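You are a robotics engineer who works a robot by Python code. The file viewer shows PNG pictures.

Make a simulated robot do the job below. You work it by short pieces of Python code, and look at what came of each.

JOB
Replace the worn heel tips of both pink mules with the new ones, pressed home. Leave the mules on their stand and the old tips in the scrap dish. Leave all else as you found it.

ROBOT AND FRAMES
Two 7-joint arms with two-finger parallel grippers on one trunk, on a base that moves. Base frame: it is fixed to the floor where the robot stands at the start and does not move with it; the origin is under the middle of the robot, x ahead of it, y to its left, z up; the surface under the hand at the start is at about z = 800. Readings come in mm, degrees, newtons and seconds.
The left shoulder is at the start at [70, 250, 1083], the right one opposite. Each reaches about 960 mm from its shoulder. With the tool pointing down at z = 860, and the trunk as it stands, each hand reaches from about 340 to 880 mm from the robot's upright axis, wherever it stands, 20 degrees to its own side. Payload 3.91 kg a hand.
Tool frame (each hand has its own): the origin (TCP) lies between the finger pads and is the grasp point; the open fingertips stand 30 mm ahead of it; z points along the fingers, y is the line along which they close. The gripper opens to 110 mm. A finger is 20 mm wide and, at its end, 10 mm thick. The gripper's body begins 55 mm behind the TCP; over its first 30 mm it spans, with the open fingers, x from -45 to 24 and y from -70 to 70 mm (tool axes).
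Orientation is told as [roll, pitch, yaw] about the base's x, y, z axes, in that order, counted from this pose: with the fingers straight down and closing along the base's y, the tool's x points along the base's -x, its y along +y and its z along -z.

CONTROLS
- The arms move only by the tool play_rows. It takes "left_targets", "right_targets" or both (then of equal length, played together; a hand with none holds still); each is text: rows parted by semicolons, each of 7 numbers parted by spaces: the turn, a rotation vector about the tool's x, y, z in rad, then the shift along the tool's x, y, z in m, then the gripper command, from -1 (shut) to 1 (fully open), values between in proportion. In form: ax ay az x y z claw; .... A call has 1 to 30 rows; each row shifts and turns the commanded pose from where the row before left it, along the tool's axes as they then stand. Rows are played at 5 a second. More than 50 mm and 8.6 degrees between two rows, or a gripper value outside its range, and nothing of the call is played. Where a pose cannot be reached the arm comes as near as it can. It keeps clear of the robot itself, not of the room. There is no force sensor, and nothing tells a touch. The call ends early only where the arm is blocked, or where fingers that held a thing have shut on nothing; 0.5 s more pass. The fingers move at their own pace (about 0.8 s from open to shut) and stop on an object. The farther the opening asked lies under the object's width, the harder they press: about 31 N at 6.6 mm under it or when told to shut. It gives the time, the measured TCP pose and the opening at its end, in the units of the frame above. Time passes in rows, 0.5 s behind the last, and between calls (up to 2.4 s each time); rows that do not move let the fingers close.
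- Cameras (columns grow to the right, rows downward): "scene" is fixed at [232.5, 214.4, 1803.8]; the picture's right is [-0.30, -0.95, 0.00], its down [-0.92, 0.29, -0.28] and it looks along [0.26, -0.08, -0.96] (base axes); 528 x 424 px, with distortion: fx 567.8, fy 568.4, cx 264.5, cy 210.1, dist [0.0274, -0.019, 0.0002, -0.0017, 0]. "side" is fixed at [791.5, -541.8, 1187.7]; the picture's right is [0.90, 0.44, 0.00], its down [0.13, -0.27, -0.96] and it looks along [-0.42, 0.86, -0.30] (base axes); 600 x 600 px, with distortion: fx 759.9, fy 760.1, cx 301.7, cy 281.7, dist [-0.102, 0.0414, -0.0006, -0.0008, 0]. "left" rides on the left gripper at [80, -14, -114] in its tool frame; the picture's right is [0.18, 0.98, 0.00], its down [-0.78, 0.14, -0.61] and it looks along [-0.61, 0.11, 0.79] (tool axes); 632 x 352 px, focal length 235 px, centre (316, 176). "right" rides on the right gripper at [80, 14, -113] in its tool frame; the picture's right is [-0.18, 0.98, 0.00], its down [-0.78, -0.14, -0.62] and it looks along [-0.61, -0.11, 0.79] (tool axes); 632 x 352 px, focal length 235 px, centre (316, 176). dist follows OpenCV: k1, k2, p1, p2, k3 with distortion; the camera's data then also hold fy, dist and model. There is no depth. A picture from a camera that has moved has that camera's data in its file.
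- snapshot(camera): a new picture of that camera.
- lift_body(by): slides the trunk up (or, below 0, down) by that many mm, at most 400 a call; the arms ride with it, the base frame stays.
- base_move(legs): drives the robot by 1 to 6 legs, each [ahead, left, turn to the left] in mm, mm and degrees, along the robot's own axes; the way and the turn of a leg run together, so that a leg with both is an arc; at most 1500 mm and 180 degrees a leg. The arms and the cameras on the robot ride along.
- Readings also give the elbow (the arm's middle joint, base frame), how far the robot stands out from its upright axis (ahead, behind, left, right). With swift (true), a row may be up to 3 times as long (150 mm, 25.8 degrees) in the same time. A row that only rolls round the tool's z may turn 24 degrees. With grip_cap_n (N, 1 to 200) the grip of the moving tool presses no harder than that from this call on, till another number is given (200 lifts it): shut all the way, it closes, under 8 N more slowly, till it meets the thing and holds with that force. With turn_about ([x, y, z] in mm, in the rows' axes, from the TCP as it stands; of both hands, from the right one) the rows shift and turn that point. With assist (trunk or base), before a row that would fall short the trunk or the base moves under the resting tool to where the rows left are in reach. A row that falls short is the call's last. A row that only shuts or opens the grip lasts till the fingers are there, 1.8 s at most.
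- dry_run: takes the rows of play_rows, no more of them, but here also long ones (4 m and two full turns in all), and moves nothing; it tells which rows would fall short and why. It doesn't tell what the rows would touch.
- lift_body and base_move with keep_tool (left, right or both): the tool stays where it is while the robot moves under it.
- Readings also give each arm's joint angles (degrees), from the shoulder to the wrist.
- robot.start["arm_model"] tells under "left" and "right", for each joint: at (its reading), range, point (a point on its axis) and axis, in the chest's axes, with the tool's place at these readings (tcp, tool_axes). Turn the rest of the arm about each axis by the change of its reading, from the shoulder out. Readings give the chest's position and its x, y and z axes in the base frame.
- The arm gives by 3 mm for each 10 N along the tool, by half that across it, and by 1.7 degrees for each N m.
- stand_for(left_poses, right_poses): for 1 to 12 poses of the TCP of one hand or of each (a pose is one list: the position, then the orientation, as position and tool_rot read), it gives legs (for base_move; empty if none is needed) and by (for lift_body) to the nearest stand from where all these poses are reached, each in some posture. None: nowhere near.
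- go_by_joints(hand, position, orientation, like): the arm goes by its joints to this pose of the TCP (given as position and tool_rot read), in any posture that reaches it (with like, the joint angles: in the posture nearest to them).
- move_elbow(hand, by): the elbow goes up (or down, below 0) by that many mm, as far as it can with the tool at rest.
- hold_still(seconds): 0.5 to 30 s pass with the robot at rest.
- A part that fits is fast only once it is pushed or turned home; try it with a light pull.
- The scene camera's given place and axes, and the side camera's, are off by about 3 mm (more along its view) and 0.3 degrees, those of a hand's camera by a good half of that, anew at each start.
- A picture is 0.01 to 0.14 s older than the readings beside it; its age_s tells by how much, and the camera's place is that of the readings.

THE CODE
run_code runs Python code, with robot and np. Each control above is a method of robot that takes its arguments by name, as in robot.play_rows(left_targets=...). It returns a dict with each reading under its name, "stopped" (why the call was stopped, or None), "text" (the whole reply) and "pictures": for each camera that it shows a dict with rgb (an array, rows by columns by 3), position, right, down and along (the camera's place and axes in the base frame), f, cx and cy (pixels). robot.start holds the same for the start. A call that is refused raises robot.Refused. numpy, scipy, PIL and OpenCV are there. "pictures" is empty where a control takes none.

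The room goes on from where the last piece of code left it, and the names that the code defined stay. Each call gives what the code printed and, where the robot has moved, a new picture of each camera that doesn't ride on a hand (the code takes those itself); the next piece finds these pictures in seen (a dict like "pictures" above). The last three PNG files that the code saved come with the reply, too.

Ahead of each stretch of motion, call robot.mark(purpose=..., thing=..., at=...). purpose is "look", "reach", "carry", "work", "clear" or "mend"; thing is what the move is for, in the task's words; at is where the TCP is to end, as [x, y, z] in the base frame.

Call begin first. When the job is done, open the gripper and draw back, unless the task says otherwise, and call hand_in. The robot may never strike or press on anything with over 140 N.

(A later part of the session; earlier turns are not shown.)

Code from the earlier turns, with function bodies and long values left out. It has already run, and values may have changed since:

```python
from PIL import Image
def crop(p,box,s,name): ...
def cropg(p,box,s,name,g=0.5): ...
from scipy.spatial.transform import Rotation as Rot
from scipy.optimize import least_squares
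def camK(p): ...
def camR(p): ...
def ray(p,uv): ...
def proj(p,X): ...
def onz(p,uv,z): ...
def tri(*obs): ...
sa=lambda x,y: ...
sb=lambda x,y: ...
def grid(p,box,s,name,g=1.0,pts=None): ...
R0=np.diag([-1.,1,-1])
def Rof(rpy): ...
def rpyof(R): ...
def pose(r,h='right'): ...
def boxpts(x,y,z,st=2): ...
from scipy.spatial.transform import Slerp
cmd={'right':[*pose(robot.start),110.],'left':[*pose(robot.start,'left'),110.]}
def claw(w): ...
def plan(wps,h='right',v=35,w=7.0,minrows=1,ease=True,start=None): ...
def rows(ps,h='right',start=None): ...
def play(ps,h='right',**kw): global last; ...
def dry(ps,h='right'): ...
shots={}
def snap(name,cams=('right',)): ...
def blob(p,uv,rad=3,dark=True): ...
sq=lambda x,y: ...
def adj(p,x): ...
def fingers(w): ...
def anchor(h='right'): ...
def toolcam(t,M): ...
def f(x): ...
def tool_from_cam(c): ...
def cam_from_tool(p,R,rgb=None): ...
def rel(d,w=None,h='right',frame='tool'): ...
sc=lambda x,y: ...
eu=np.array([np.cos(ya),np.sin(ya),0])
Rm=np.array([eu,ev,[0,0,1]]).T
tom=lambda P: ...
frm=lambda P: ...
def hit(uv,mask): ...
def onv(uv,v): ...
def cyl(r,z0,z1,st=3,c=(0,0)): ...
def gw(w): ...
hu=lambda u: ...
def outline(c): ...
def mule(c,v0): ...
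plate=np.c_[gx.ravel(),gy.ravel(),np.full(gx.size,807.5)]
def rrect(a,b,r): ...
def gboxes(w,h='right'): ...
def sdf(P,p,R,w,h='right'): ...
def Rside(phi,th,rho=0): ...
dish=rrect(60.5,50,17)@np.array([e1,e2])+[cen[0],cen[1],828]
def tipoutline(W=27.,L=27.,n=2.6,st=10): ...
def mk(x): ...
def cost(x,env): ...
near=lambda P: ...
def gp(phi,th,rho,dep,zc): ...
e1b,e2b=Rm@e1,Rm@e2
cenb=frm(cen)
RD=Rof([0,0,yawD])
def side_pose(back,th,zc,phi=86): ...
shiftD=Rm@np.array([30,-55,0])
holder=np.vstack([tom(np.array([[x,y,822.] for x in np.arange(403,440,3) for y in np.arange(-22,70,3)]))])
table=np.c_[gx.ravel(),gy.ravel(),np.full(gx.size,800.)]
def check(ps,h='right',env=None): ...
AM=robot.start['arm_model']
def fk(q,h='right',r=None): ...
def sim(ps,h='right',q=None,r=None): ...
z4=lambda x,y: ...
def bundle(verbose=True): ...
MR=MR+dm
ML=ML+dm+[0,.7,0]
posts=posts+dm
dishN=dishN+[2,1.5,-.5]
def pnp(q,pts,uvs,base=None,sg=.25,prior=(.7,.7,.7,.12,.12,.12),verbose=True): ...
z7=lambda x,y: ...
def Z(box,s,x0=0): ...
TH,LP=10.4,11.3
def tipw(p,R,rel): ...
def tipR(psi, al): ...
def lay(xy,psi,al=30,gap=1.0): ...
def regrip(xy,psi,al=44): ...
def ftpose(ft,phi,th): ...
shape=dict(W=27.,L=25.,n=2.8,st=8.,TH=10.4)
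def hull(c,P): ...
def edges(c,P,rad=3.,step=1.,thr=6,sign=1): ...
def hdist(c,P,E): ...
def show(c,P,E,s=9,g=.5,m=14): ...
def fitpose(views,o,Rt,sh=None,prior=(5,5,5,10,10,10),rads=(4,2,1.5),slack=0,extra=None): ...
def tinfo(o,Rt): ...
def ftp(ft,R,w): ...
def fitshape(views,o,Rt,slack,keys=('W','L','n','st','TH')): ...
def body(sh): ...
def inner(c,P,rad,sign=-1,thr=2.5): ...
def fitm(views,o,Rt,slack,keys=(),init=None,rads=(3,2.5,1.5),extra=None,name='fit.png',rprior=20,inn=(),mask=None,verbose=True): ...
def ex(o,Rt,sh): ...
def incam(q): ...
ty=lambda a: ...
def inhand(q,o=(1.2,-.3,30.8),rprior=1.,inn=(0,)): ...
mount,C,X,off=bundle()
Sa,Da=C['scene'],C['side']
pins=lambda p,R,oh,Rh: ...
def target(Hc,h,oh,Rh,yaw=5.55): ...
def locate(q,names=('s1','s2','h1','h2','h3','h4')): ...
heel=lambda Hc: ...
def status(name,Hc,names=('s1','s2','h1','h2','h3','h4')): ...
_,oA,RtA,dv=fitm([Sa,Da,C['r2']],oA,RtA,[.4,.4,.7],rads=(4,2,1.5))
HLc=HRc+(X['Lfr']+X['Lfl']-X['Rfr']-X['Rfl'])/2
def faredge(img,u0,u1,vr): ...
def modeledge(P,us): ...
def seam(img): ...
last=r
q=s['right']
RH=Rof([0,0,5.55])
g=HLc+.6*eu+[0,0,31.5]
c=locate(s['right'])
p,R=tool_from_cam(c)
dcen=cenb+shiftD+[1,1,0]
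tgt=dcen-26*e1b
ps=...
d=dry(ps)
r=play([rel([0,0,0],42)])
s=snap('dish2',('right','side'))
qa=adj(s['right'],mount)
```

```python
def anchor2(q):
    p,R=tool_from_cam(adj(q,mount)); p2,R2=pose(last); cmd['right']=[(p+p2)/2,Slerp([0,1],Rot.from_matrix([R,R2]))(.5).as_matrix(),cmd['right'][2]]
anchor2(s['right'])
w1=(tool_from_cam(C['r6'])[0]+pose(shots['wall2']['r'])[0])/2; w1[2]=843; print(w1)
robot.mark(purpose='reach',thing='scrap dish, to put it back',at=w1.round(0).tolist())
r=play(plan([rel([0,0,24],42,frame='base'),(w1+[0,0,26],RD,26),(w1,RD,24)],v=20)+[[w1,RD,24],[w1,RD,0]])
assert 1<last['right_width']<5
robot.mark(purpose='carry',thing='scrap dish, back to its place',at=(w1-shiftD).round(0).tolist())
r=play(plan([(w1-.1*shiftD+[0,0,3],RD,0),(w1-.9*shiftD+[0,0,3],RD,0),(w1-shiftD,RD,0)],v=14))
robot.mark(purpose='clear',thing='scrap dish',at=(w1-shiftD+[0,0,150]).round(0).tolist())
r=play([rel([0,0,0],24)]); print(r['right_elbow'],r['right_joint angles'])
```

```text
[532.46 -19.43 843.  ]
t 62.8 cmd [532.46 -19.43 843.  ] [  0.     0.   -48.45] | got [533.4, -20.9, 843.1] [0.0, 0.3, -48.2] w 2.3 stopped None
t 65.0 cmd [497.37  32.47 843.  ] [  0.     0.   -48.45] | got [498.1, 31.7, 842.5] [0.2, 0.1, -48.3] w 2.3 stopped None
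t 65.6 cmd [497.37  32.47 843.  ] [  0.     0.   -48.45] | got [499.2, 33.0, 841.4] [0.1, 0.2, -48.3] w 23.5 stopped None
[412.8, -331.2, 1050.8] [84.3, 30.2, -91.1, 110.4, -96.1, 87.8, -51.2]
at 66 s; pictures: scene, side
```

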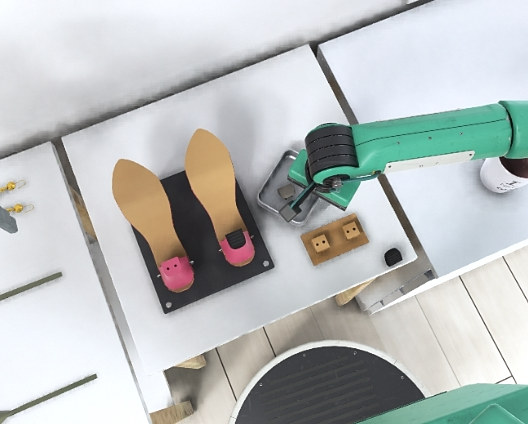

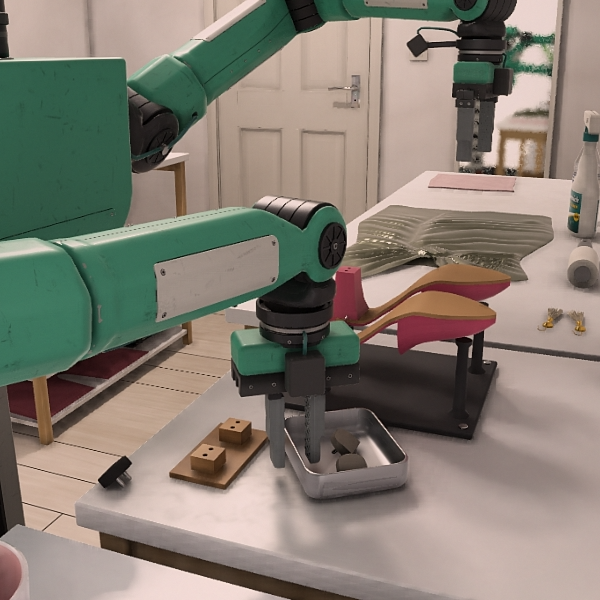

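```python
def tipRflat(az,al): return Rot.from_euler('z',az,degrees=True).as_matrix()@Rot.from_euler('y',al,degrees=True).as_matrix()
RtA=tipRflat(-169.4,43.2); RA=RtA@R0; pA=oA+RtA@np.array([0,0,31]); print(pA,rpyof(RA),(fingers(40)@RA.T+pA)[:,2].min())
dry([rel([0,0,100],frame='base'),[np.array([400,-40,930.]),Rof([0,0,-140]),44],[pA+25*RtA[:,2],RA,44],[pA,RA,44]])
for up in (150,200,250):
    rr=dict(last); rr['chest position']=np.array(last['chest position'])+[0,0,up]
    st=rel([0,0,up],frame='base')
    ps=plan([((420,-25,960),Rof([0,8,-125]),40),(pA+65*RtA[:,2]+[35,5,15],Rof([0,33,-167]),44),(pA+25*RtA[:,2],RA,44),(pA,RA,44)],start=st,v=35,w=8)
    print(up,len(ps))
    for q_,pts in sim(ps,r=rr)[2::4]: print(q_,pts[3],pts[5])
```

```text
[340.56 -62.89 830.97] [   0.    43.2 -169.4] 802.2591670811343
right hand would fall short: row 3, 4 (row 3: joint 4 at its end (1 is at the shoulder); short by 74.0 mm and 34.0 degrees; the last pose is in reach with the trunk moved by 150.0 mm; with assist the robot looks for a place from which the rows are in reach)
150 20
[ 82.76  33.29 -90.22 113.5  -97.08  86.46 -32.11] [ 402.73 -349.42 1191.74] [ 483.87   11.87 1180.19]
[  79.32   39.24  -89.35  121.2  -101.5    83.82    0.14] [ 377.13 -384.19 1175.79] [ 447.45  -20.58 1166.31]
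[  74.07   45.72  -89.19  130.67 -111.19   81.42   33.52] [ 342.73 -419.07 1155.  ] [ 393.59  -52.25 1144.74]
[  60.15   54.33  -93.58  145.87 -147.35   81.07   68.78] [ 276.18 -460.1  1110.01] [ 276.9   -90.01 1093.19]
[  40.8    52.75 -102.83  140.06 -193.1    81.25   90.65] [ 225.44 -453.45 1037.28] [203.27 -88.71 976.29]
200 20
[ 81.48  33.21 -91.12 113.1  -98.69  85.38 -32.26] [ 401.92 -348.92 1233.74] [ 483.87   11.87 1214.64]
[  76.01   39.    -91.22  119.91 -105.66   81.54   -0.38] [ 374.   -382.79 1206.68] [ 447.45  -20.58 1181.12]
[  68.32   45.24  -91.58  127.9  -118.24   78.23   32.47] [ 335.05 -416.63 1175.5 ] [ 393.59  -52.25 1143.12]
[  52.52   53.84  -94.62  140.92 -155.54   77.08   67.43] [ 259.5  -458.01 1130.56] [ 276.9   -90.01 1091.57]
[  33.96   51.67 -100.12  132.85 -197.84   75.86   91.15] [ 204.73 -448.47 1064.69] [203.27 -88.71 976.29]
250 20
[  80.     33.07  -92.15  112.52 -100.52   84.12  -32.46] [ 400.88 -348.11 1274.5 ] [ 483.87   11.87 1246.63]
[  72.41   38.54  -93.1   117.9  -109.98   78.94   -1.07] [ 370.02 -380.22 1235.95] [ 447.45  -20.58 1192.29]
[  62.85   44.41  -93.32  124.09 -124.35   74.83   31.22] [ 326.47 -412.37 1197.51] [ 393.59  -52.25 1142.22]
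[  45.67   52.82  -94.52  135.11 -161.96   72.7    66.38] [ 243.6  -453.49 1154.09] [ 276.9   -90.01 1090.67]
[  27.68   49.88  -96.83  125.15 -201.92   70.47   91.99] [ 185.12 -440.03 1092.43] [203.27 -88.71 976.29]
at 66 s; pictures: scene, side
```

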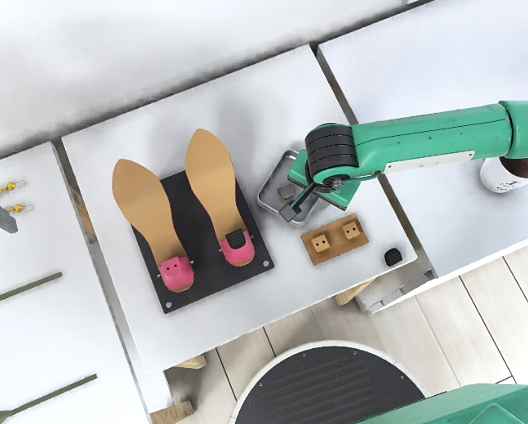

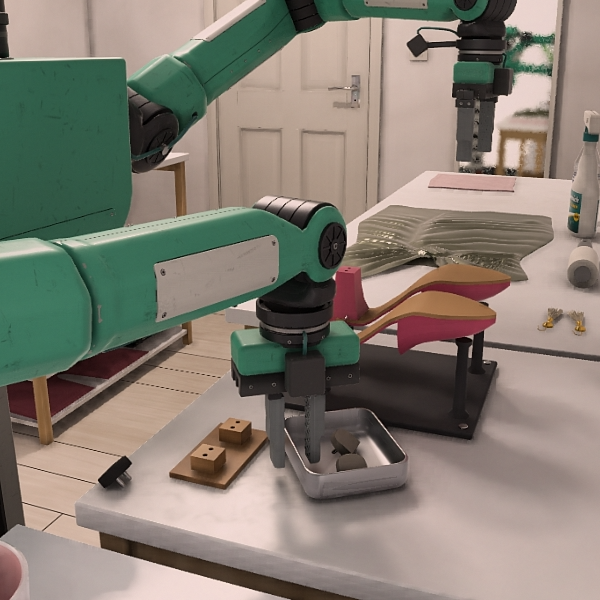

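```python
robot.mark(purpose='reach',thing='new heel tip at the table corner',at=pA.round(0).tolist())
r=robot.lift_body(by=190); last=r; print(r['text'])
s=snap('up',('right',)); anchor2(s['right'])
ENV=frm(np.vstack([MR,ML[::2],posts,plate[::2],dish+[2,1.5,0],holder,table]))
ps=plan([((420,-25,955),Rof([0,8,-122]),40),(pA+55*RtA[:,2]+[32,5,10],Rof([0,33,-165]),44),(pA+25*RtA[:,2],RA,44)],v=35,w=8); check(ps); print(len(ps))
hovL=HLc+[1,0,74]
dry(ps+[[pA,RA,44],[pA+[0,0,30],RA,0],[np.array([420,0,950.]),Rof([0,8,-122]),0],[np.array([440,180,1005.]),Rof([0,0,-30]),0],[hovL,RH,0],[hovL-[0,0,62],RH,0]])
```

```text
t: 68.5
left_position: [529.2, 547.5, 1263.5]
left_tool_rot: [-0.1, 0.1, 0.1]
left_width: 109.9
left_joint angles: [-26.8, 123.4, 31.7, 98.1, 119.2, -86.3, 23.9]
left_elbow: [179.6, 682.3, 1470.4]
right_position: [498.5, 32.1, 1031.4]
right_tool_rot: [0.1, 0.1, -48.3]
right_width: 23.5
right_joint angles: [84.5, 30.3, -91.1, 110.5, -95.9, 87.7, -51.2]
right_elbow: [416.8, -331.4, 1239.8]
trunk travel left (down, up): [-708.0, 232.0]
robot x, y, heading: [-10.4, 99.0, 0.0]
stands out: [591.0, 290.0, 664.0, 499.0]
chest position: [-6.2, 103.6, 1272.7]
chest axes: [[1.0, 0.0019, -0.0039], [-0.0019, 1.0, -0.0012], [0.0039, 0.0012, 1.0]]
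clear [(146.1, 4), (149.6, 4), (154.1, 4), (150.7, 4), (144.0, 4), (137.3, 4), (130.3, 7), (121.4, 7), (112.4, 7), (103.1, 7), (93.6, 7), (85.7, 7), (79.9, 7), (75.1, 7), (70.6, 7), (58.5, 7), (42.6, 7), (27.3, 4), (20.5, 4)]
19
right hand would fall short: row 16, 17, 18, 19, 20, 21, 22 (row 16: joint 5 at its end (1 is at the shoulder); short by 9.0 mm and 3.0 degrees; another posture of the arm reaches the last pose; with assist the robot looks for a place from which the rows are in reach)
at 68 s; pictures: scene, side
```

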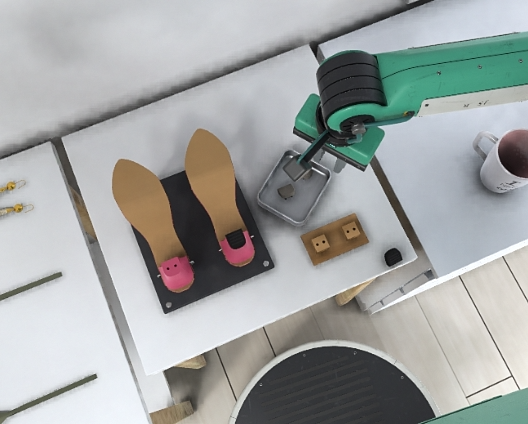

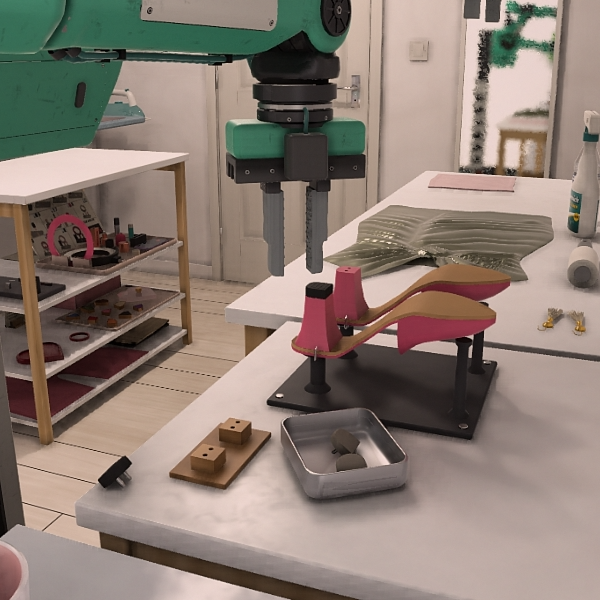

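```python
lim=np.array(AM['right']['range'])
def iks(p,R,r=None,n=40,seed=0):
    rng=np.random.default_rng(seed); out=[]
    for _ in range(n):
        q0=rng.uniform(lim[:,0]+5,lim[:,1]-5)
        def e(q):
            a,B,_=fk(q,'right',r); return np.r_[(a-p)/300,Rot.from_matrix(B@R.T).as_rotvec()]
        o=least_squares(e,q0,bounds=(lim[:,0]+2,lim[:,1]-2),max_nfev=40,x_scale=50)
        if o.cost<1e-6: out.append(o.x)
    return sorted(out,key=lambda q:(q[5]>0,q[0]))
for q_ in iks(pA+12*RtA[:,2],RA,n=60): print(q_,fk(q_)[2][3])
```

```text
[-38.14 -15.75  -3.5  134.91   1.19 -55.6  156.7 ] [-161.81  -38.41  958.08]
[-37.08  -5.78  -8.5  134.91  -2.72 -55.75 169.72] [-163.78 -104.89  943.72]
[-37.05  -5.59  -8.6  134.91  -2.8  -55.76 169.97] [-163.7  -106.19  943.5 ]
[ -12.4    41.5   -46.36  134.9   -16.79  -66.62 -125.95] [   7.83 -402.01  967.98]
[  36.06   51.86 -101.02  134.88  -16.4   -77.49  -89.01] [ 212.18 -449.9  1058.5 ]
[  42.43   50.83 -108.12  134.88  -15.88  -78.71  -84.68] [ 236.59 -445.47 1071.38]
[  44.23   50.43 -110.13  134.88  -15.71  -79.08  -83.41] [ 243.66 -443.72 1075.15]
[  56.9    46.05 -124.53  134.87  -14.11  -81.69  -73.44] [ 297.03 -423.79 1105.35]
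[  60.26   44.29 -128.44  134.87  -13.52  -82.45  -70.34] [ 312.63 -415.35 1114.7 ]
[ 160.44  144.77  142.49  134.88  -15.67  -64.09 -135.49] [ -36.23 -368.65  953.11]
[ 167.86  138.31  133.35  134.89  -16.8   -66.69 -125.65] [   9.18 -402.93  968.53]
at 68 s; pictures: none, as the robot has not moved
```

```python
pre=pA+28*RtA[:,2]+[8,0,45]
qs=np.array(last['right_joint angles']); qe=sim([[pre,RA,44]]*3,q=[52,48,-119,135,-15,-80,-77])[-1][0]; print(qe)
for t in np.linspace(0,1,11):
    a,B,pts=fk(qs+t*(qe-qs)); print(round(t,1),a,B[:,2],pts[3],sdf(ENV,a,B,24))
print(iks(HLc+[0,0,31],RH,n=16))
```

```text
[  56.07   50.3  -117.31  143.13  -10.03  -85.14  -80.7 ]
0.0 [ 495.7    30.76 1033.93] [ 0.    0.01 -1.  ] [ 414.28 -331.62 1238.51] (np.float64(148.3), 4)
0.1 [ 443.45   72.77 1008.81] [-0.17  0.29 -0.94] [ 405.42 -343.96 1221.07] (np.float64(103.5), 4)
0.2 [ 396.66  109.5  1005.13] [-0.29  0.54 -0.79] [ 395.28 -356.09 1204.51] (np.float64(78.3), 4)
0.3 [ 364.8   137.45 1015.88] [-0.32  0.75 -0.58] [ 383.94 -368.   1188.95] (np.float64(91.1), 4)
0.4 [ 352.32  153.6  1030.52] [-0.23  0.9  -0.36] [ 371.47 -379.67 1174.48] (np.float64(110.3), 4)
0.5 [ 357.32  155.41 1038.14] [-0.05  0.98 -0.21] [ 357.98 -391.08 1161.19] (np.float64(113.2), 4)
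0.6 [ 372.15  141.06 1030.84] [ 0.2   0.97 -0.15] [ 343.56 -402.22 1149.17] (np.float64(99.3), 4)
0.7 [ 385.75  109.89 1006.32] [ 0.45  0.87 -0.21] [ 328.34 -413.07 1138.48] (np.float64(88.1), 4)
0.8 [387.14  62.76 968.83] [ 0.63  0.68 -0.37] [ 312.42 -423.61 1129.2 ] (np.float64(101.0), 7)
0.9 [368.89   2.44 928.08] [ 0.71  0.43 -0.56] [ 295.92 -433.83 1121.38] (np.float64(77.6), 4)
1.0 [329.72 -66.42 896.38] [ 0.67  0.13 -0.73] [ 278.98 -443.7  1115.07] (np.float64(67.7), 4)
[array([ 105.19,  -20.26, -125.36,   82.97,  113.63,  -53.31,   85.22])]
at 68 s; pictures: none, as the robot has not moved
```

```python
pre=pA+25*RtA[:,2]+[22,3,35]
qe=sim([[pre,RA,44]]*3,q=[52,48,-119,135,-15,-80,-77])[-1][0]; print(qe,pre)
robot.mark(purpose='reach',thing='new heel tip at the table corner',at=pA.round(0).tolist())
try:
    r=robot.go_by_joints(hand='right',position=pre.tolist(),orientation=rpyof(RA).tolist(),like=qe.tolist()); last=r; print(r['text'])
    s=snap('preA',('right','side','scene')); grid(adj(s['right'],mount),(0,0,632,352),2,'a.png',.7,body(shape)@RtA.T+oA)
except robot.Refused as e: print('refused',e)
```

```text
[  56.66   49.43 -116.63  140.05   -8.72  -82.68  -80.43] [345.74 -63.04 884.2 ]
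t: 73.4
left_position: [526.3, 548.5, 1265.2]
left_tool_rot: [-0.1, 0.1, 0.1]
left_width: 109.9
left_joint angles: [-26.9, 123.6, 31.8, 97.9, 119.3, -86.4, 23.8]
left_elbow: [179.6, 680.2, 1469.0]
right_position: [345.5, -62.3, 884.0]
right_tool_rot: [-0.2, 43.0, -169.2]
right_width: 23.5
right_joint angles: [55.0, 50.2, -114.9, 140.5, -9.0, -82.4, -81.9]
right_elbow: [277.6, -443.2, 1113.1]
trunk travel left (down, up): [-708.0, 232.0]
robot x, y, heading: [-10.5, 99.0, 0.0]
stands out: [590.0, 290.0, 663.0, 624.0]
chest position: [-6.8, 102.8, 1271.3]
chest axes: [[1.0, 0.0019, -0.0028], [-0.0019, 1.0, -0.0006], [0.0028, 0.0006, 1.0]]
at 73 s; pictures: scene, side, a.png
```

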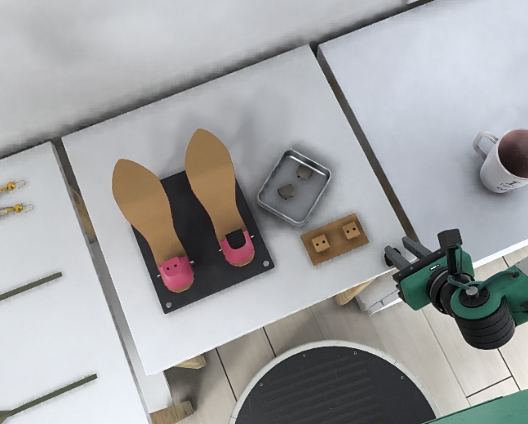

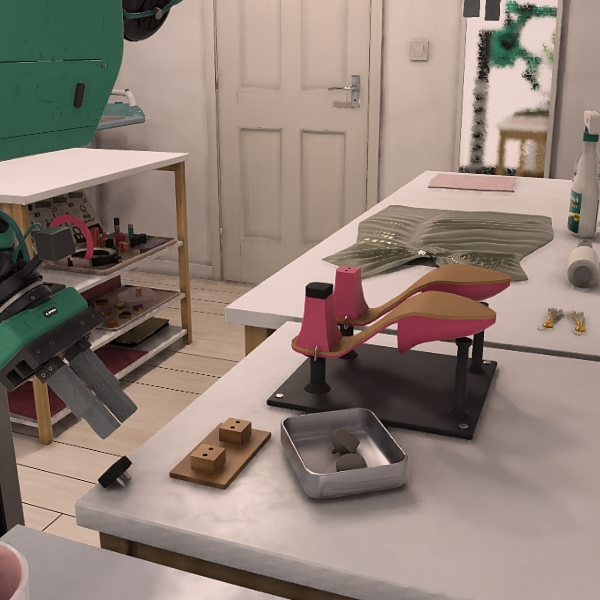

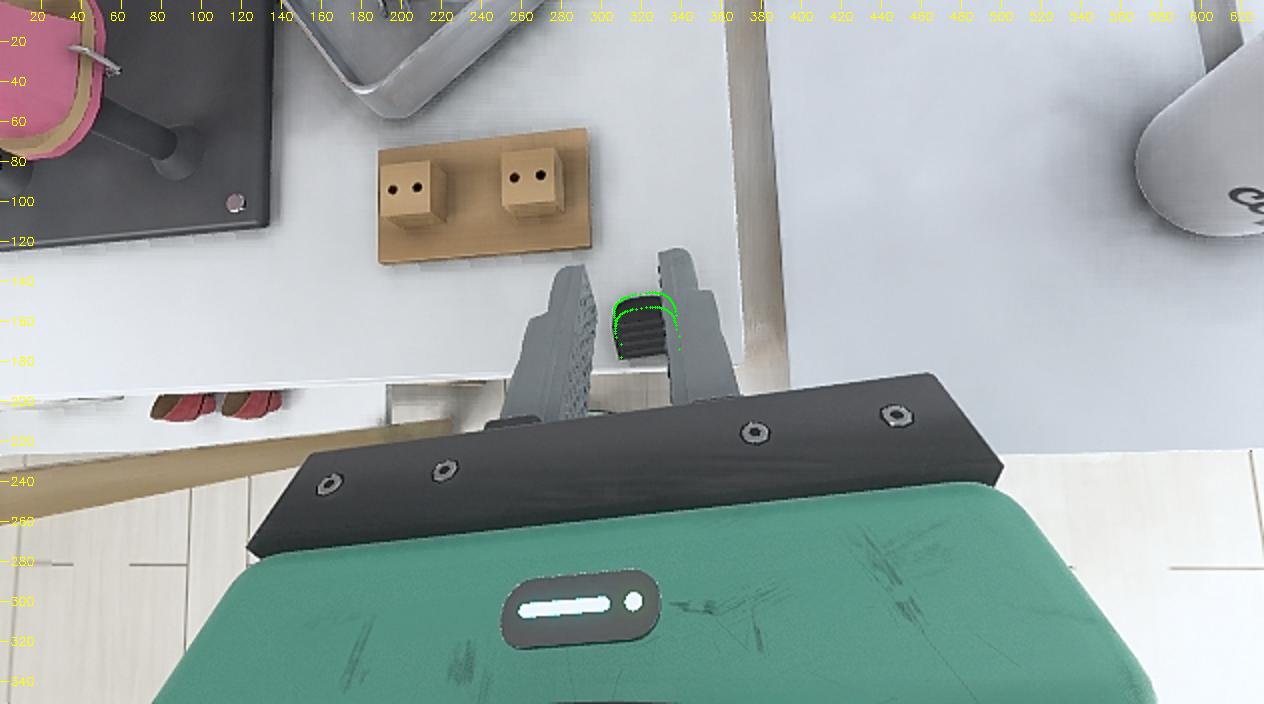

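```python
c=locate(s['right'],('s1','h1','h2','h3','h4')); p,R=tool_from_cam(c); print(p,rpyof(R))
cmd['right']=[p,R,24]
ps=plan([(pA+22*RtA[:,2]+[7,1,11],RA,42),(pA+13*RtA[:,2],RA,42)],v=14)
dry(ps+[[pA,RA,40],[pA+[5,0,30],RA,0],[np.array([410,0,950.]),Rof([0,10,150]),0],[np.array([440,150,1005.]),Rof([0,0,60]),0],[hovL,RH,0],[hovL-[0,0,62],RH,0]])
r=play(ps)
s=snap('preA2',('right','side')); c=locate(s['right'],('s1','h1','h2','h3','h4')); p,R=tool_from_cam(c); print(p,rpyof(R))
_,o6,Rt6,dv=fitm([c,Da,Sa],oA,RtA,[.5,.5,.5],inn=(0,)); tinfo(o6,Rt6)
print('tip in tool',R.T@(o6+dv[0]-p),Rot.from_matrix(R0@R.T@Rt6).as_rotvec(degrees=True))
```

```text
pnp [ 0.67 -0.16 -0.21 -0.07  0.15 -0.39] res [[-0.5, -1.4], [0.3, 0.2], [0.3, 0.3], [0.0, 0.0], [-0.2, -0.1]]
[346.71 -61.47 885.44] [  -0.44   42.76 -169.78]
every row is in reach
t 75.8 cmd [331.81 -64.53 840.45] [   0.    43.2 -169.4] | got [331.6, -66.3, 838.6] [0.6, 43.5, -168.7] w 42.9 stopped None
pnp [-0.72 -0.9  -0.54 -0.17  0.33 -0.22] res [[-0.1, -0.9], [0.1, 0.3], [0.1, 0.3], [-0.0, 0.0], [-0.1, -0.2]]
[332.85 -64.48 839.27] [   0.05   43.23 -169.27]
x [-0.22  0.21  0.07  0.4   1.26 -0.42 -0.04  0.46  0.26  0.25 -0.13 -0.3
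 -0.2  -0.24  0.03] 
sd [0.34 0.41 0.48 0.34 0.31 0.26 0.35 0.42 0.47 0.44 0.44 0.5  0.35 0.43
 0.49] [0.14, 0.23, 0.06] [22, 0, 0]
tip [361.2  -58.78 808.45] tilt 42.0 az of tread -169.1 flat edge slope -0.6 zmin body/pins 800.3 799.1
tip in tool [ 0.16 -0.82 42.1 ] [-0.14 -1.2  -0.83]
at 76 s; pictures: scene, side, fit.png
```

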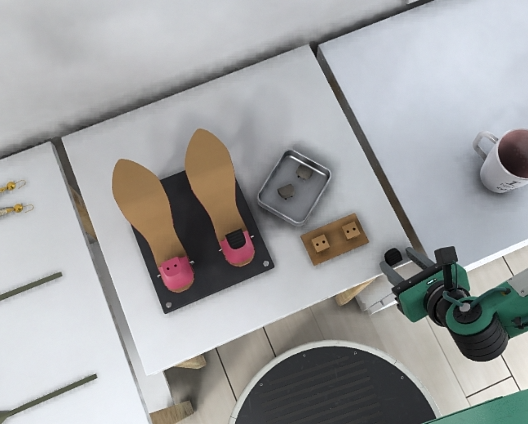

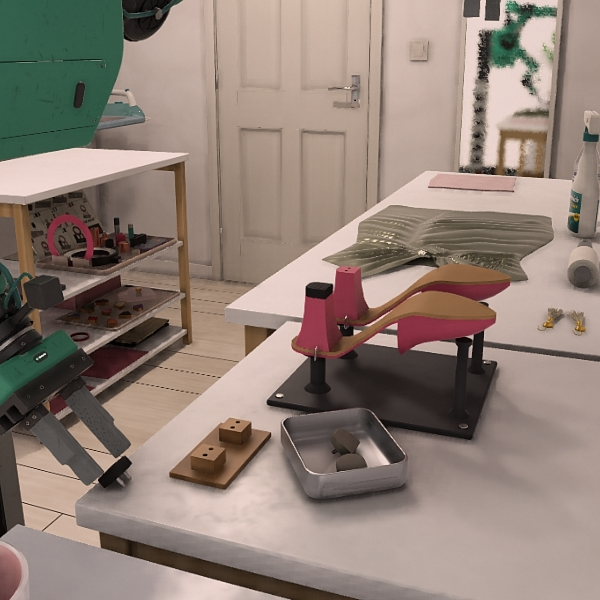

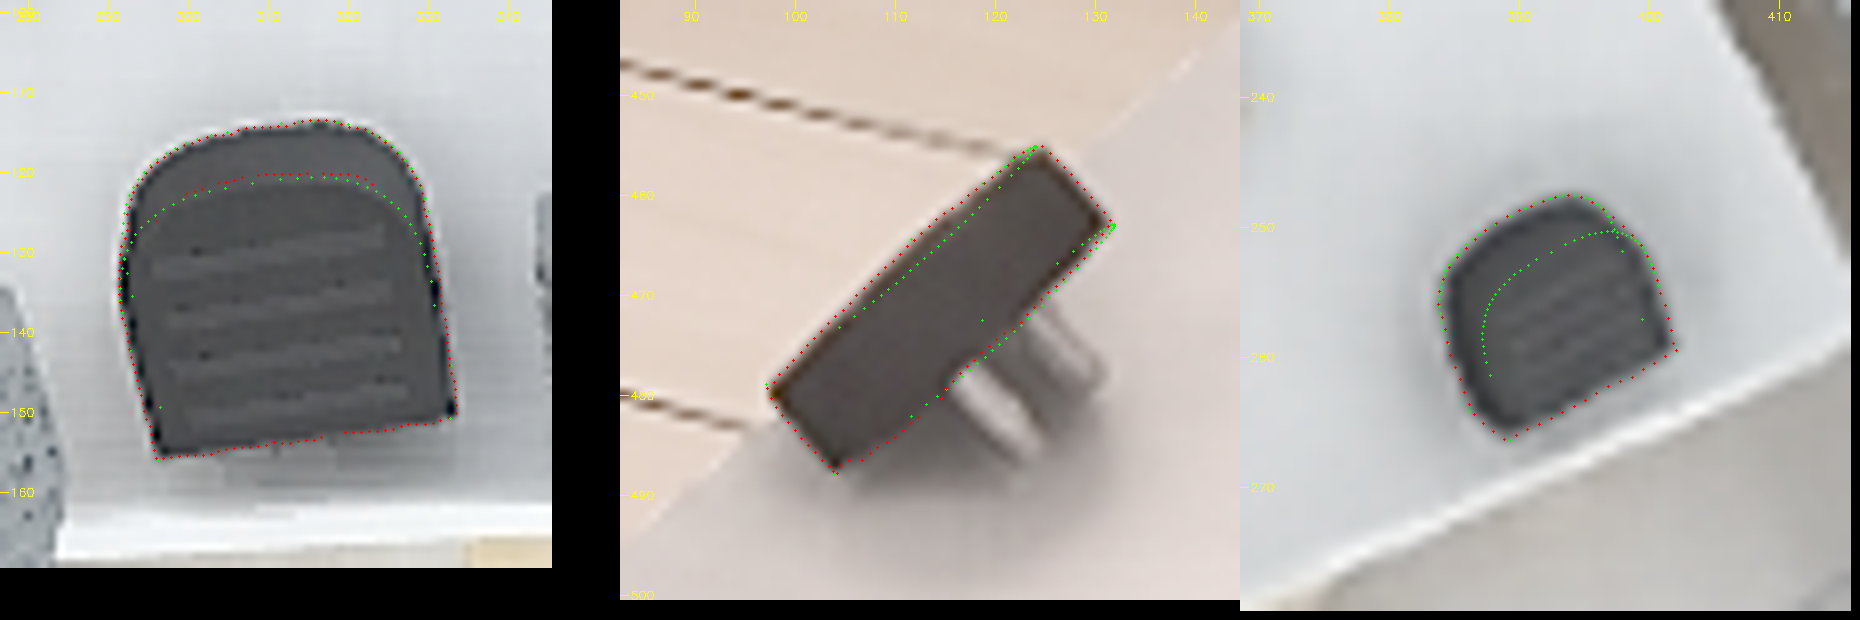

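```python
_,o6,Rt6,dv=fitm([c,Da,Sa],oA,RtA,[.5,.5,.5]); tinfo(o6,Rt6)
print('tip in tool',R.T@(o6+dv[0]-p),Rot.from_matrix(R0@R.T@Rt6).as_rotvec(degrees=True))
cmd['right']=[p,R,42]
RtA=tipRflat(-169.4,43.2); RA=RtA@R0; pA=o6+dv[0]+RtA@np.array([0,0,31.0])
r=play(plan([(pA+5*RtA[:,2],RA,38),(pA,RA,38)],v=4))
s=snap('atA',('right','side')); c=incam(s['right'])
_,o4,Rt4,dv4=fitm([c],np.array([0,0,31.]),R0,[.01],rprior=.5)
print('tip in tool',o4,Rot.from_matrix(R0@Rt4).as_rotvec(degrees=True)); grid(s['side'],(70,430,150,510),9,'a.png',.6);
```

```text
x [-0.17  0.16  0.08  0.7   0.21 -0.55 -0.09  0.53  0.14  0.31 -0.2  -0.18
 -0.18 -0.19  0.03] 
sd [0.35 0.42 0.44 0.33 0.27 0.25 0.35 0.42 0.42 0.46 0.46 0.45 0.36 0.43
 0.49] [0.11, 0.1, 0.01] [0, 0, 0]
tip [361.25 -58.83 808.46] tilt 43.1 az of tread -169.2 flat edge slope -0.7 zmin body/pins 800.1 799.2
tip in tool [ 0.1  -0.85 42.18] [-0.12 -0.1  -1.  ]
t 77.1 cmd [340.3 -62.2 831.2] [   0.    43.2 -169.4] | got [338.3, -62.8, 831.4] [0.7, 43.4, -168.8] w 37.0 stopped None
x [-0.24  0.29  0.39 -0.39 -0.64  0.28 -0.    0.   -0.  ] 
sd [0.2  0.05 0.29 0.43 0.91 0.29 0.01 0.01 0.01] [0.1] [0]
tip in tool [-0.24  0.29 31.39] [ 0.39 -0.64 -0.28]
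at 77 s; pictures: scene, side, fit.png, a.png
```

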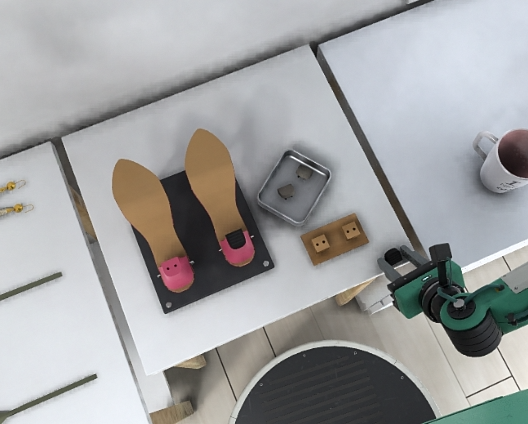

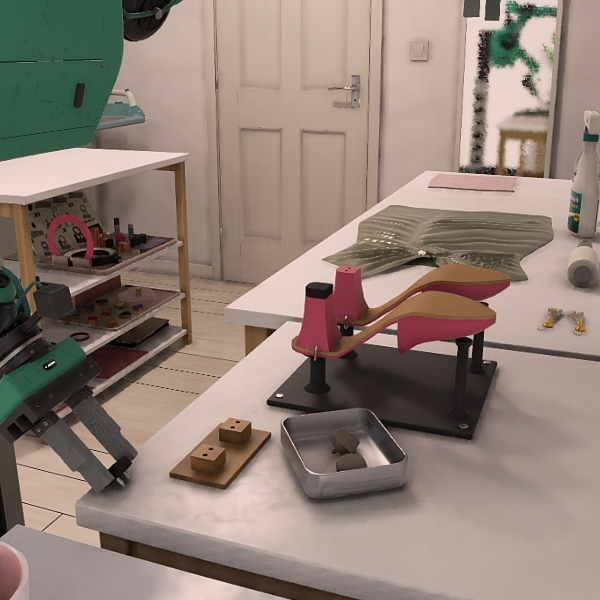

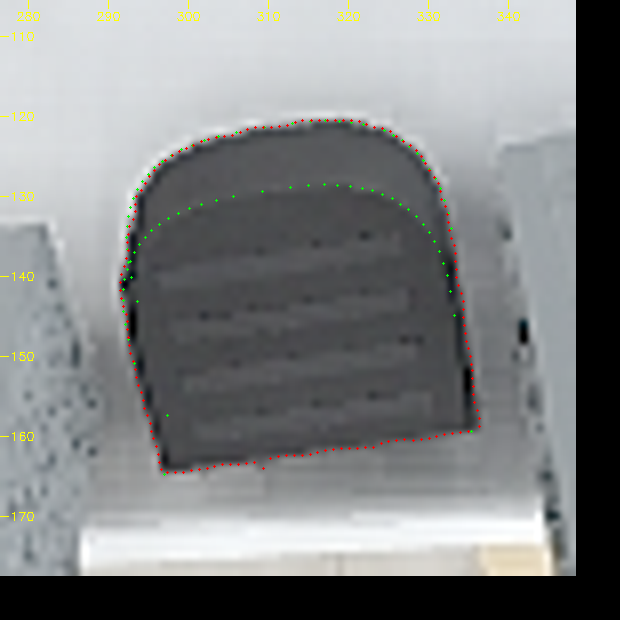

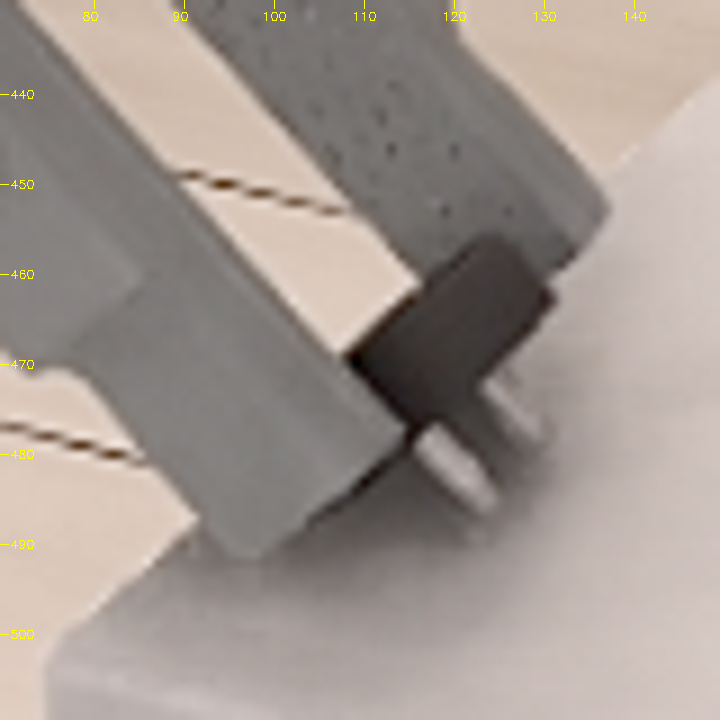

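```python
a=rel([-.2,.3,.4]); r=play([a,[a[0],a[1],0]],grip_cap_n=20)
s=snap('gotA',('right','side')); oh,Rh=inhand(s['right'],(0,0,31),inn=())
p0=cmd['right'][0]
ps=plan([(p0+[6,1,28],RA,0),((395,-10,935),Rot.from_euler('y',-18,degrees=True).as_matrix()@Rof([0,0,160]),0),((430,130,1003),Rof([0,0,85]),0),((436,280,1008),Rof([0,0,15]),0),(HLc+[0,0,75],RH,0)],v=34,w=8.2); print(len(ps)); check(ps)
for q_,pts in sim(ps)[2::3]: print(q_,pts[3])
dry(ps); dry(ps[::2]+[[HLc+[0,0,75],RH,0],[HLc+[0,0,10],RH,0]])
```

```text
t 78.2 cmd [340.48 -62.47 830.77] [   0.    43.2 -169.4] | got [339.1, -64.9, 832.2] [0.3, 43.4, -169.0] w 27.2 stopped None
x [-0.79  0.01 -0.21 -0.46 -1.01  0.28  0.   -0.   -0.  ] 
sd [0.23 0.13 0.29 0.93 1.33 0.69 0.01 0.01 0.01] [0.11] [0]
tip in tool [-0.79  0.01 30.79] [ 0.46 -1.01 -0.28]
27
clear [(19.5, 7), (42.4, 4), (51.6, 7), (59.6, 7), (69.9, 7), (78.3, 4), (87.4, 4), (96.9, 4), (106.2, 4), (115.3, 4), (114.0, 7), (104.3, 7), (95.1, 7), (86.4, 7), (77.4, 7), (67.5, 4), (58.7, 4), (54.1, 4), (53.9, 4), (54.4, 7), (55.0, 7), (55.4, 7), (56.2, 7), (56.2, 4), (55.6, 4), (49.2, 4), (46.0, 4)]
[  56.22   46.74 -106.44  138.88    8.41  -85.8   -77.61] [ 296.61 -426.01 1106.67]
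[ 60.11  38.98 -90.81 133.47  40.29 -93.02 -68.13] [ 340.54 -383.89 1110.18]
[  59.42   30.43  -81.53  127.52   51.15 -102.48  -48.18] [ 367.18 -333.26 1093.67]
[  57.97   21.78  -73.94  120.43   57.62 -109.75  -27.06] [ 383.93 -278.26 1075.69]
[  55.64   13.77  -67.87  113.15   60.41 -113.81   -5.97] [ 388.58 -224.84 1056.29]
[  53.43    6.07  -65.02  107.01   57.38 -116.35   16.06] [ 385.9  -171.92 1040.51]
[  51.55   -1.93  -63.19  100.43   51.8  -118.63   37.72] [ 378.02 -116.39 1030.75]
[  49.79  -10.59  -61.43   92.2    44.97 -119.63   58.39] [ 363.7   -56.94 1027.52]
[  48.22  -16.95  -61.04   84.68   39.3  -118.08   71.64] [ 347.61  -14.38 1027.67]
every row is in reach
every row is in reach
at 78 s; pictures: scene, side, fit.png
```

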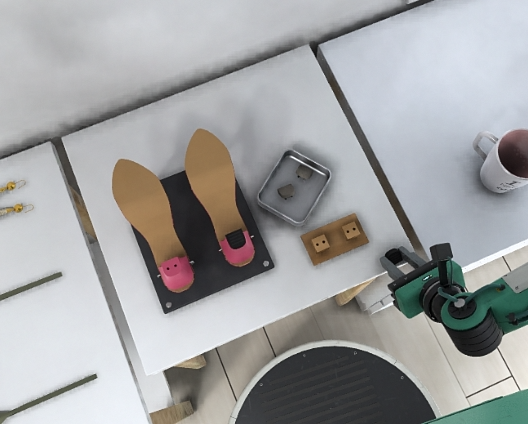

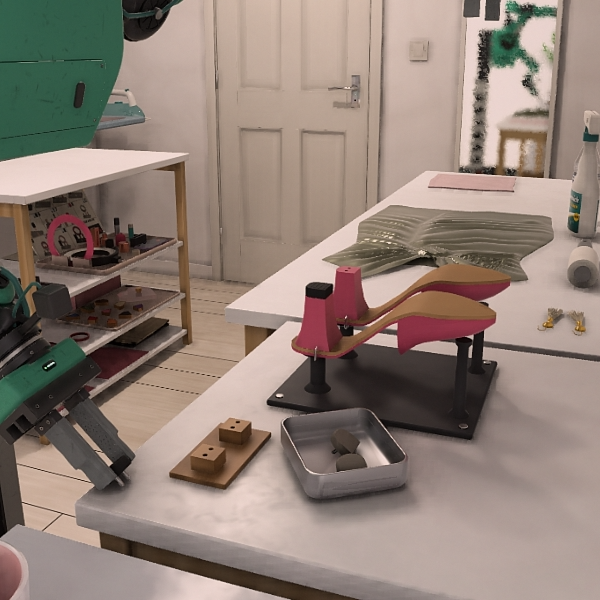

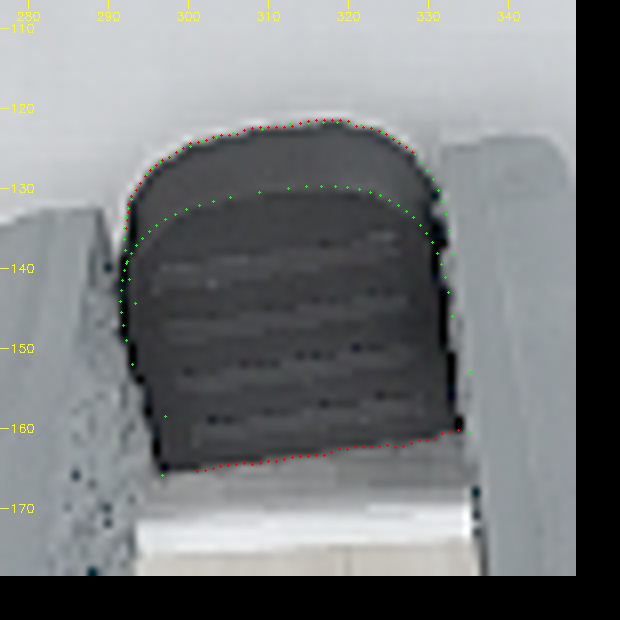

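```python
robot.mark(purpose='carry',thing='new heel tip to the left mule',at=(HLc+[0,0,31]).round(0).tolist())
r=play(ps,grip_cap_n=200); print(r['right_elbow'],r['right_joint angles'],r['chest position'])
s=snap('hovL2',('right','side','scene'))
grid(s['right'],(260,70,370,180),10,'a.png',.6); grid(s['side'],(320,210,380,285),14,'b.png',.6);
```

```text
t 84.0 cmd [433.94 308.09 997.99] [0.   0.   5.55] | got [431.4, 306.0, 997.3] [-0.1, -0.5, 5.7] w 27.1 stopped None
[428.9, -64.0, 1144.8] [70.6, -9.1, -83.7, 87.1, 69.4, -97.9, 88.1] [-6.6, 105.0, 1273.8]
at 84 s; pictures: scene, side, a.png, b.png
```

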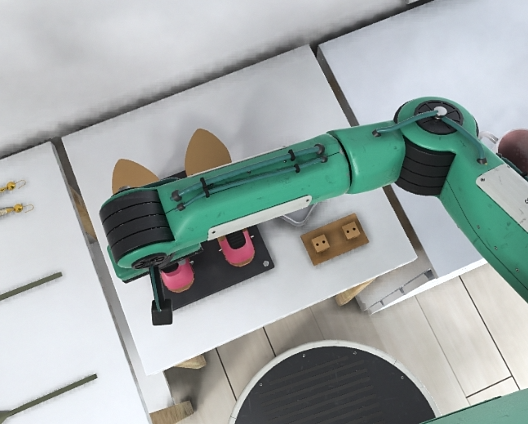

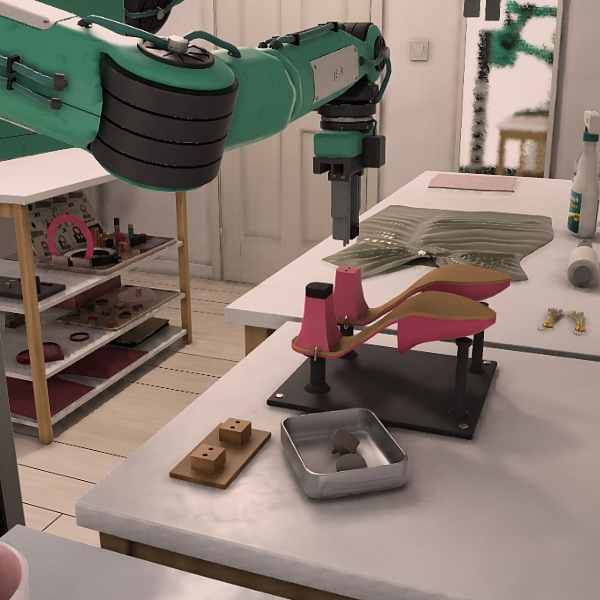

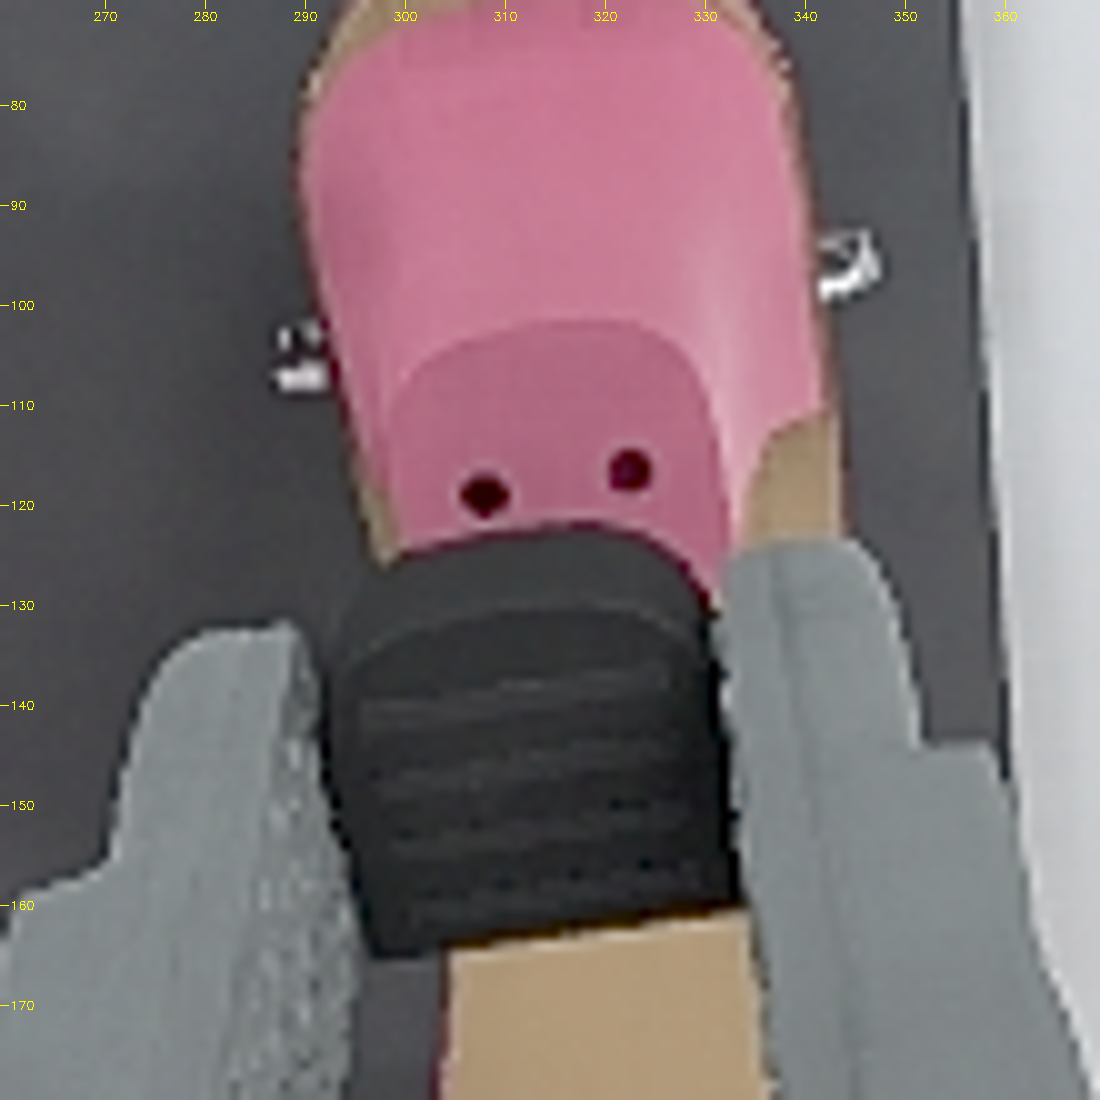

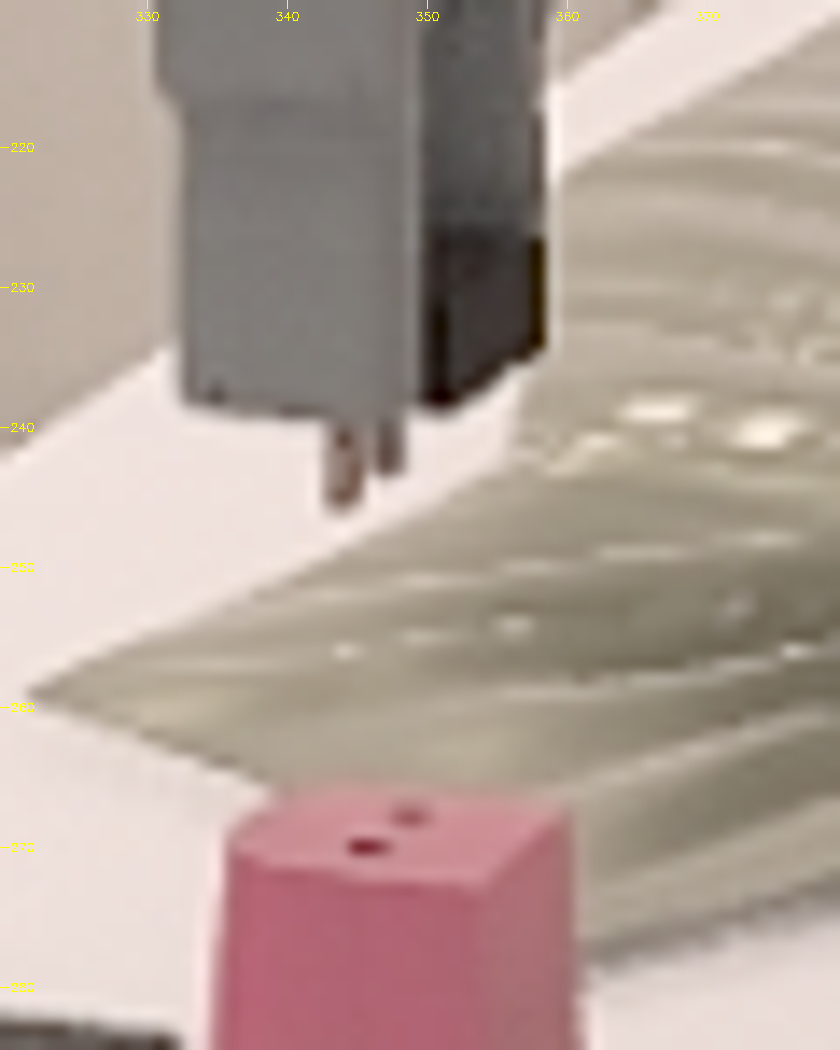

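```python
q=s['right']; c=locate(q); p,R=tool_from_cam(c); print(p,rpyof(R))
oh,Rh=inhand(q,(-.7,0,30.8),inn=())
X['HL1']=onz(c,blob(q,(308,119),3),922.97); X['HL2']=onz(c,blob(q,(322.5,116.5),3),922.97)
print(X['HL1'],X['HL2'],(X['HL2']-X['HL1'])@Rm,HLc,'side',proj(Da,[X['HL1'],X['HL2']]),blob(s['side'],(345.6,270),2))
HLc=(X['HL1']+X['HL2'])/2
Rh=R0@Rot.from_rotvec([.2,-.3,0],degrees=True).as_matrix()
Pn=pins(p,R,oh,Rh); print((Pn-[X['HL1'],X['HL2']])@Rm,proj(Da,Pn))
assert np.abs(proj(Da,Pn)[0]-(343.9,245.8)).max()<1
cmd['right']=[p,R,0]
pt,Rt_=target(HLc+.2*eu,LP+2.3,oh,Rh)
r=play(plan([(pt+[0,0,12],Rt_,0),(pt,Rt_,0)],v=10))
s=snap('nearL',('right','side')); c=locate(s['right']); p,R=tool_from_cam(c); print('tool',p,rpyof(R))
Pn=pins(p,R,oh,Rh); print((Pn-[X['HL1'],X['HL2']])@Rm,proj(Da,Pn))
Image.fromarray(np.hstack([grid(c,(280,95,345,149),12,None,.7,heel(HLc)),grid(s['side'],(328,246,368,282),18,None,.6)])).save('a.png')
```

```text
pnp [-0.11  0.41  0.4   0.07  0.09 -0.22] res [[-0.2, -0.5], [0.1, 0.5], [-0.0, -0.1], [0.2, -0.0], [0.0, 0.1], [-0.0, 0.0]]
[430.14 306.5  997.88] [-0.09 -1.03  5.47]
x [ 0.02  0.06 -0.01 -0.55 -0.59  0.27 -0.    0.   -0.  ] 
sd [0.19 0.18 0.25 0.99 1.04 0.7  0.01 0.01 0.01] [0.1] [0]
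tip in tool [-0.68  0.06 30.79] [ 0.55 -0.59 -0.27]
[435.37 301.63 922.97] [434.19 314.1  922.97] [ 0.   12.52  0.  ] [433.94 308.09 922.99] side [[346.58 270.8 ]
 [349.61 268.22]] (np.float64(345.96992481203006), np.float64(270.0))
[[-3.25 -0.78 32.82]
 [-3.26 -1.   32.85]] [[344.39 245.18]
 [347.42 242.9 ]]
t 85.3 cmd [434.45 307.88 967.37] [-0.2   0.3   5.55] | got [434.3, 308.5, 966.8] [-0.4, 0.9, 5.5] w 27.1 stopped None
pnp [-0.63  0.31 -0.34  0.01  0.15 -0.06] res [[-0.3, -0.0], [0.1, 0.1], [0.0, 0.0], [0.1, 0.1], [-0.0, -0.1], [-0.0, -0.0]]
tool [435.29 308.62 967.36] [-0.47  0.52  5.49]
[[0.95 0.57 2.32]
 [0.94 0.35 2.26]] [[347.48 268.98]
 [350.44 266.51]]
at 85 s; pictures: scene, side, fit.png, a.png
```

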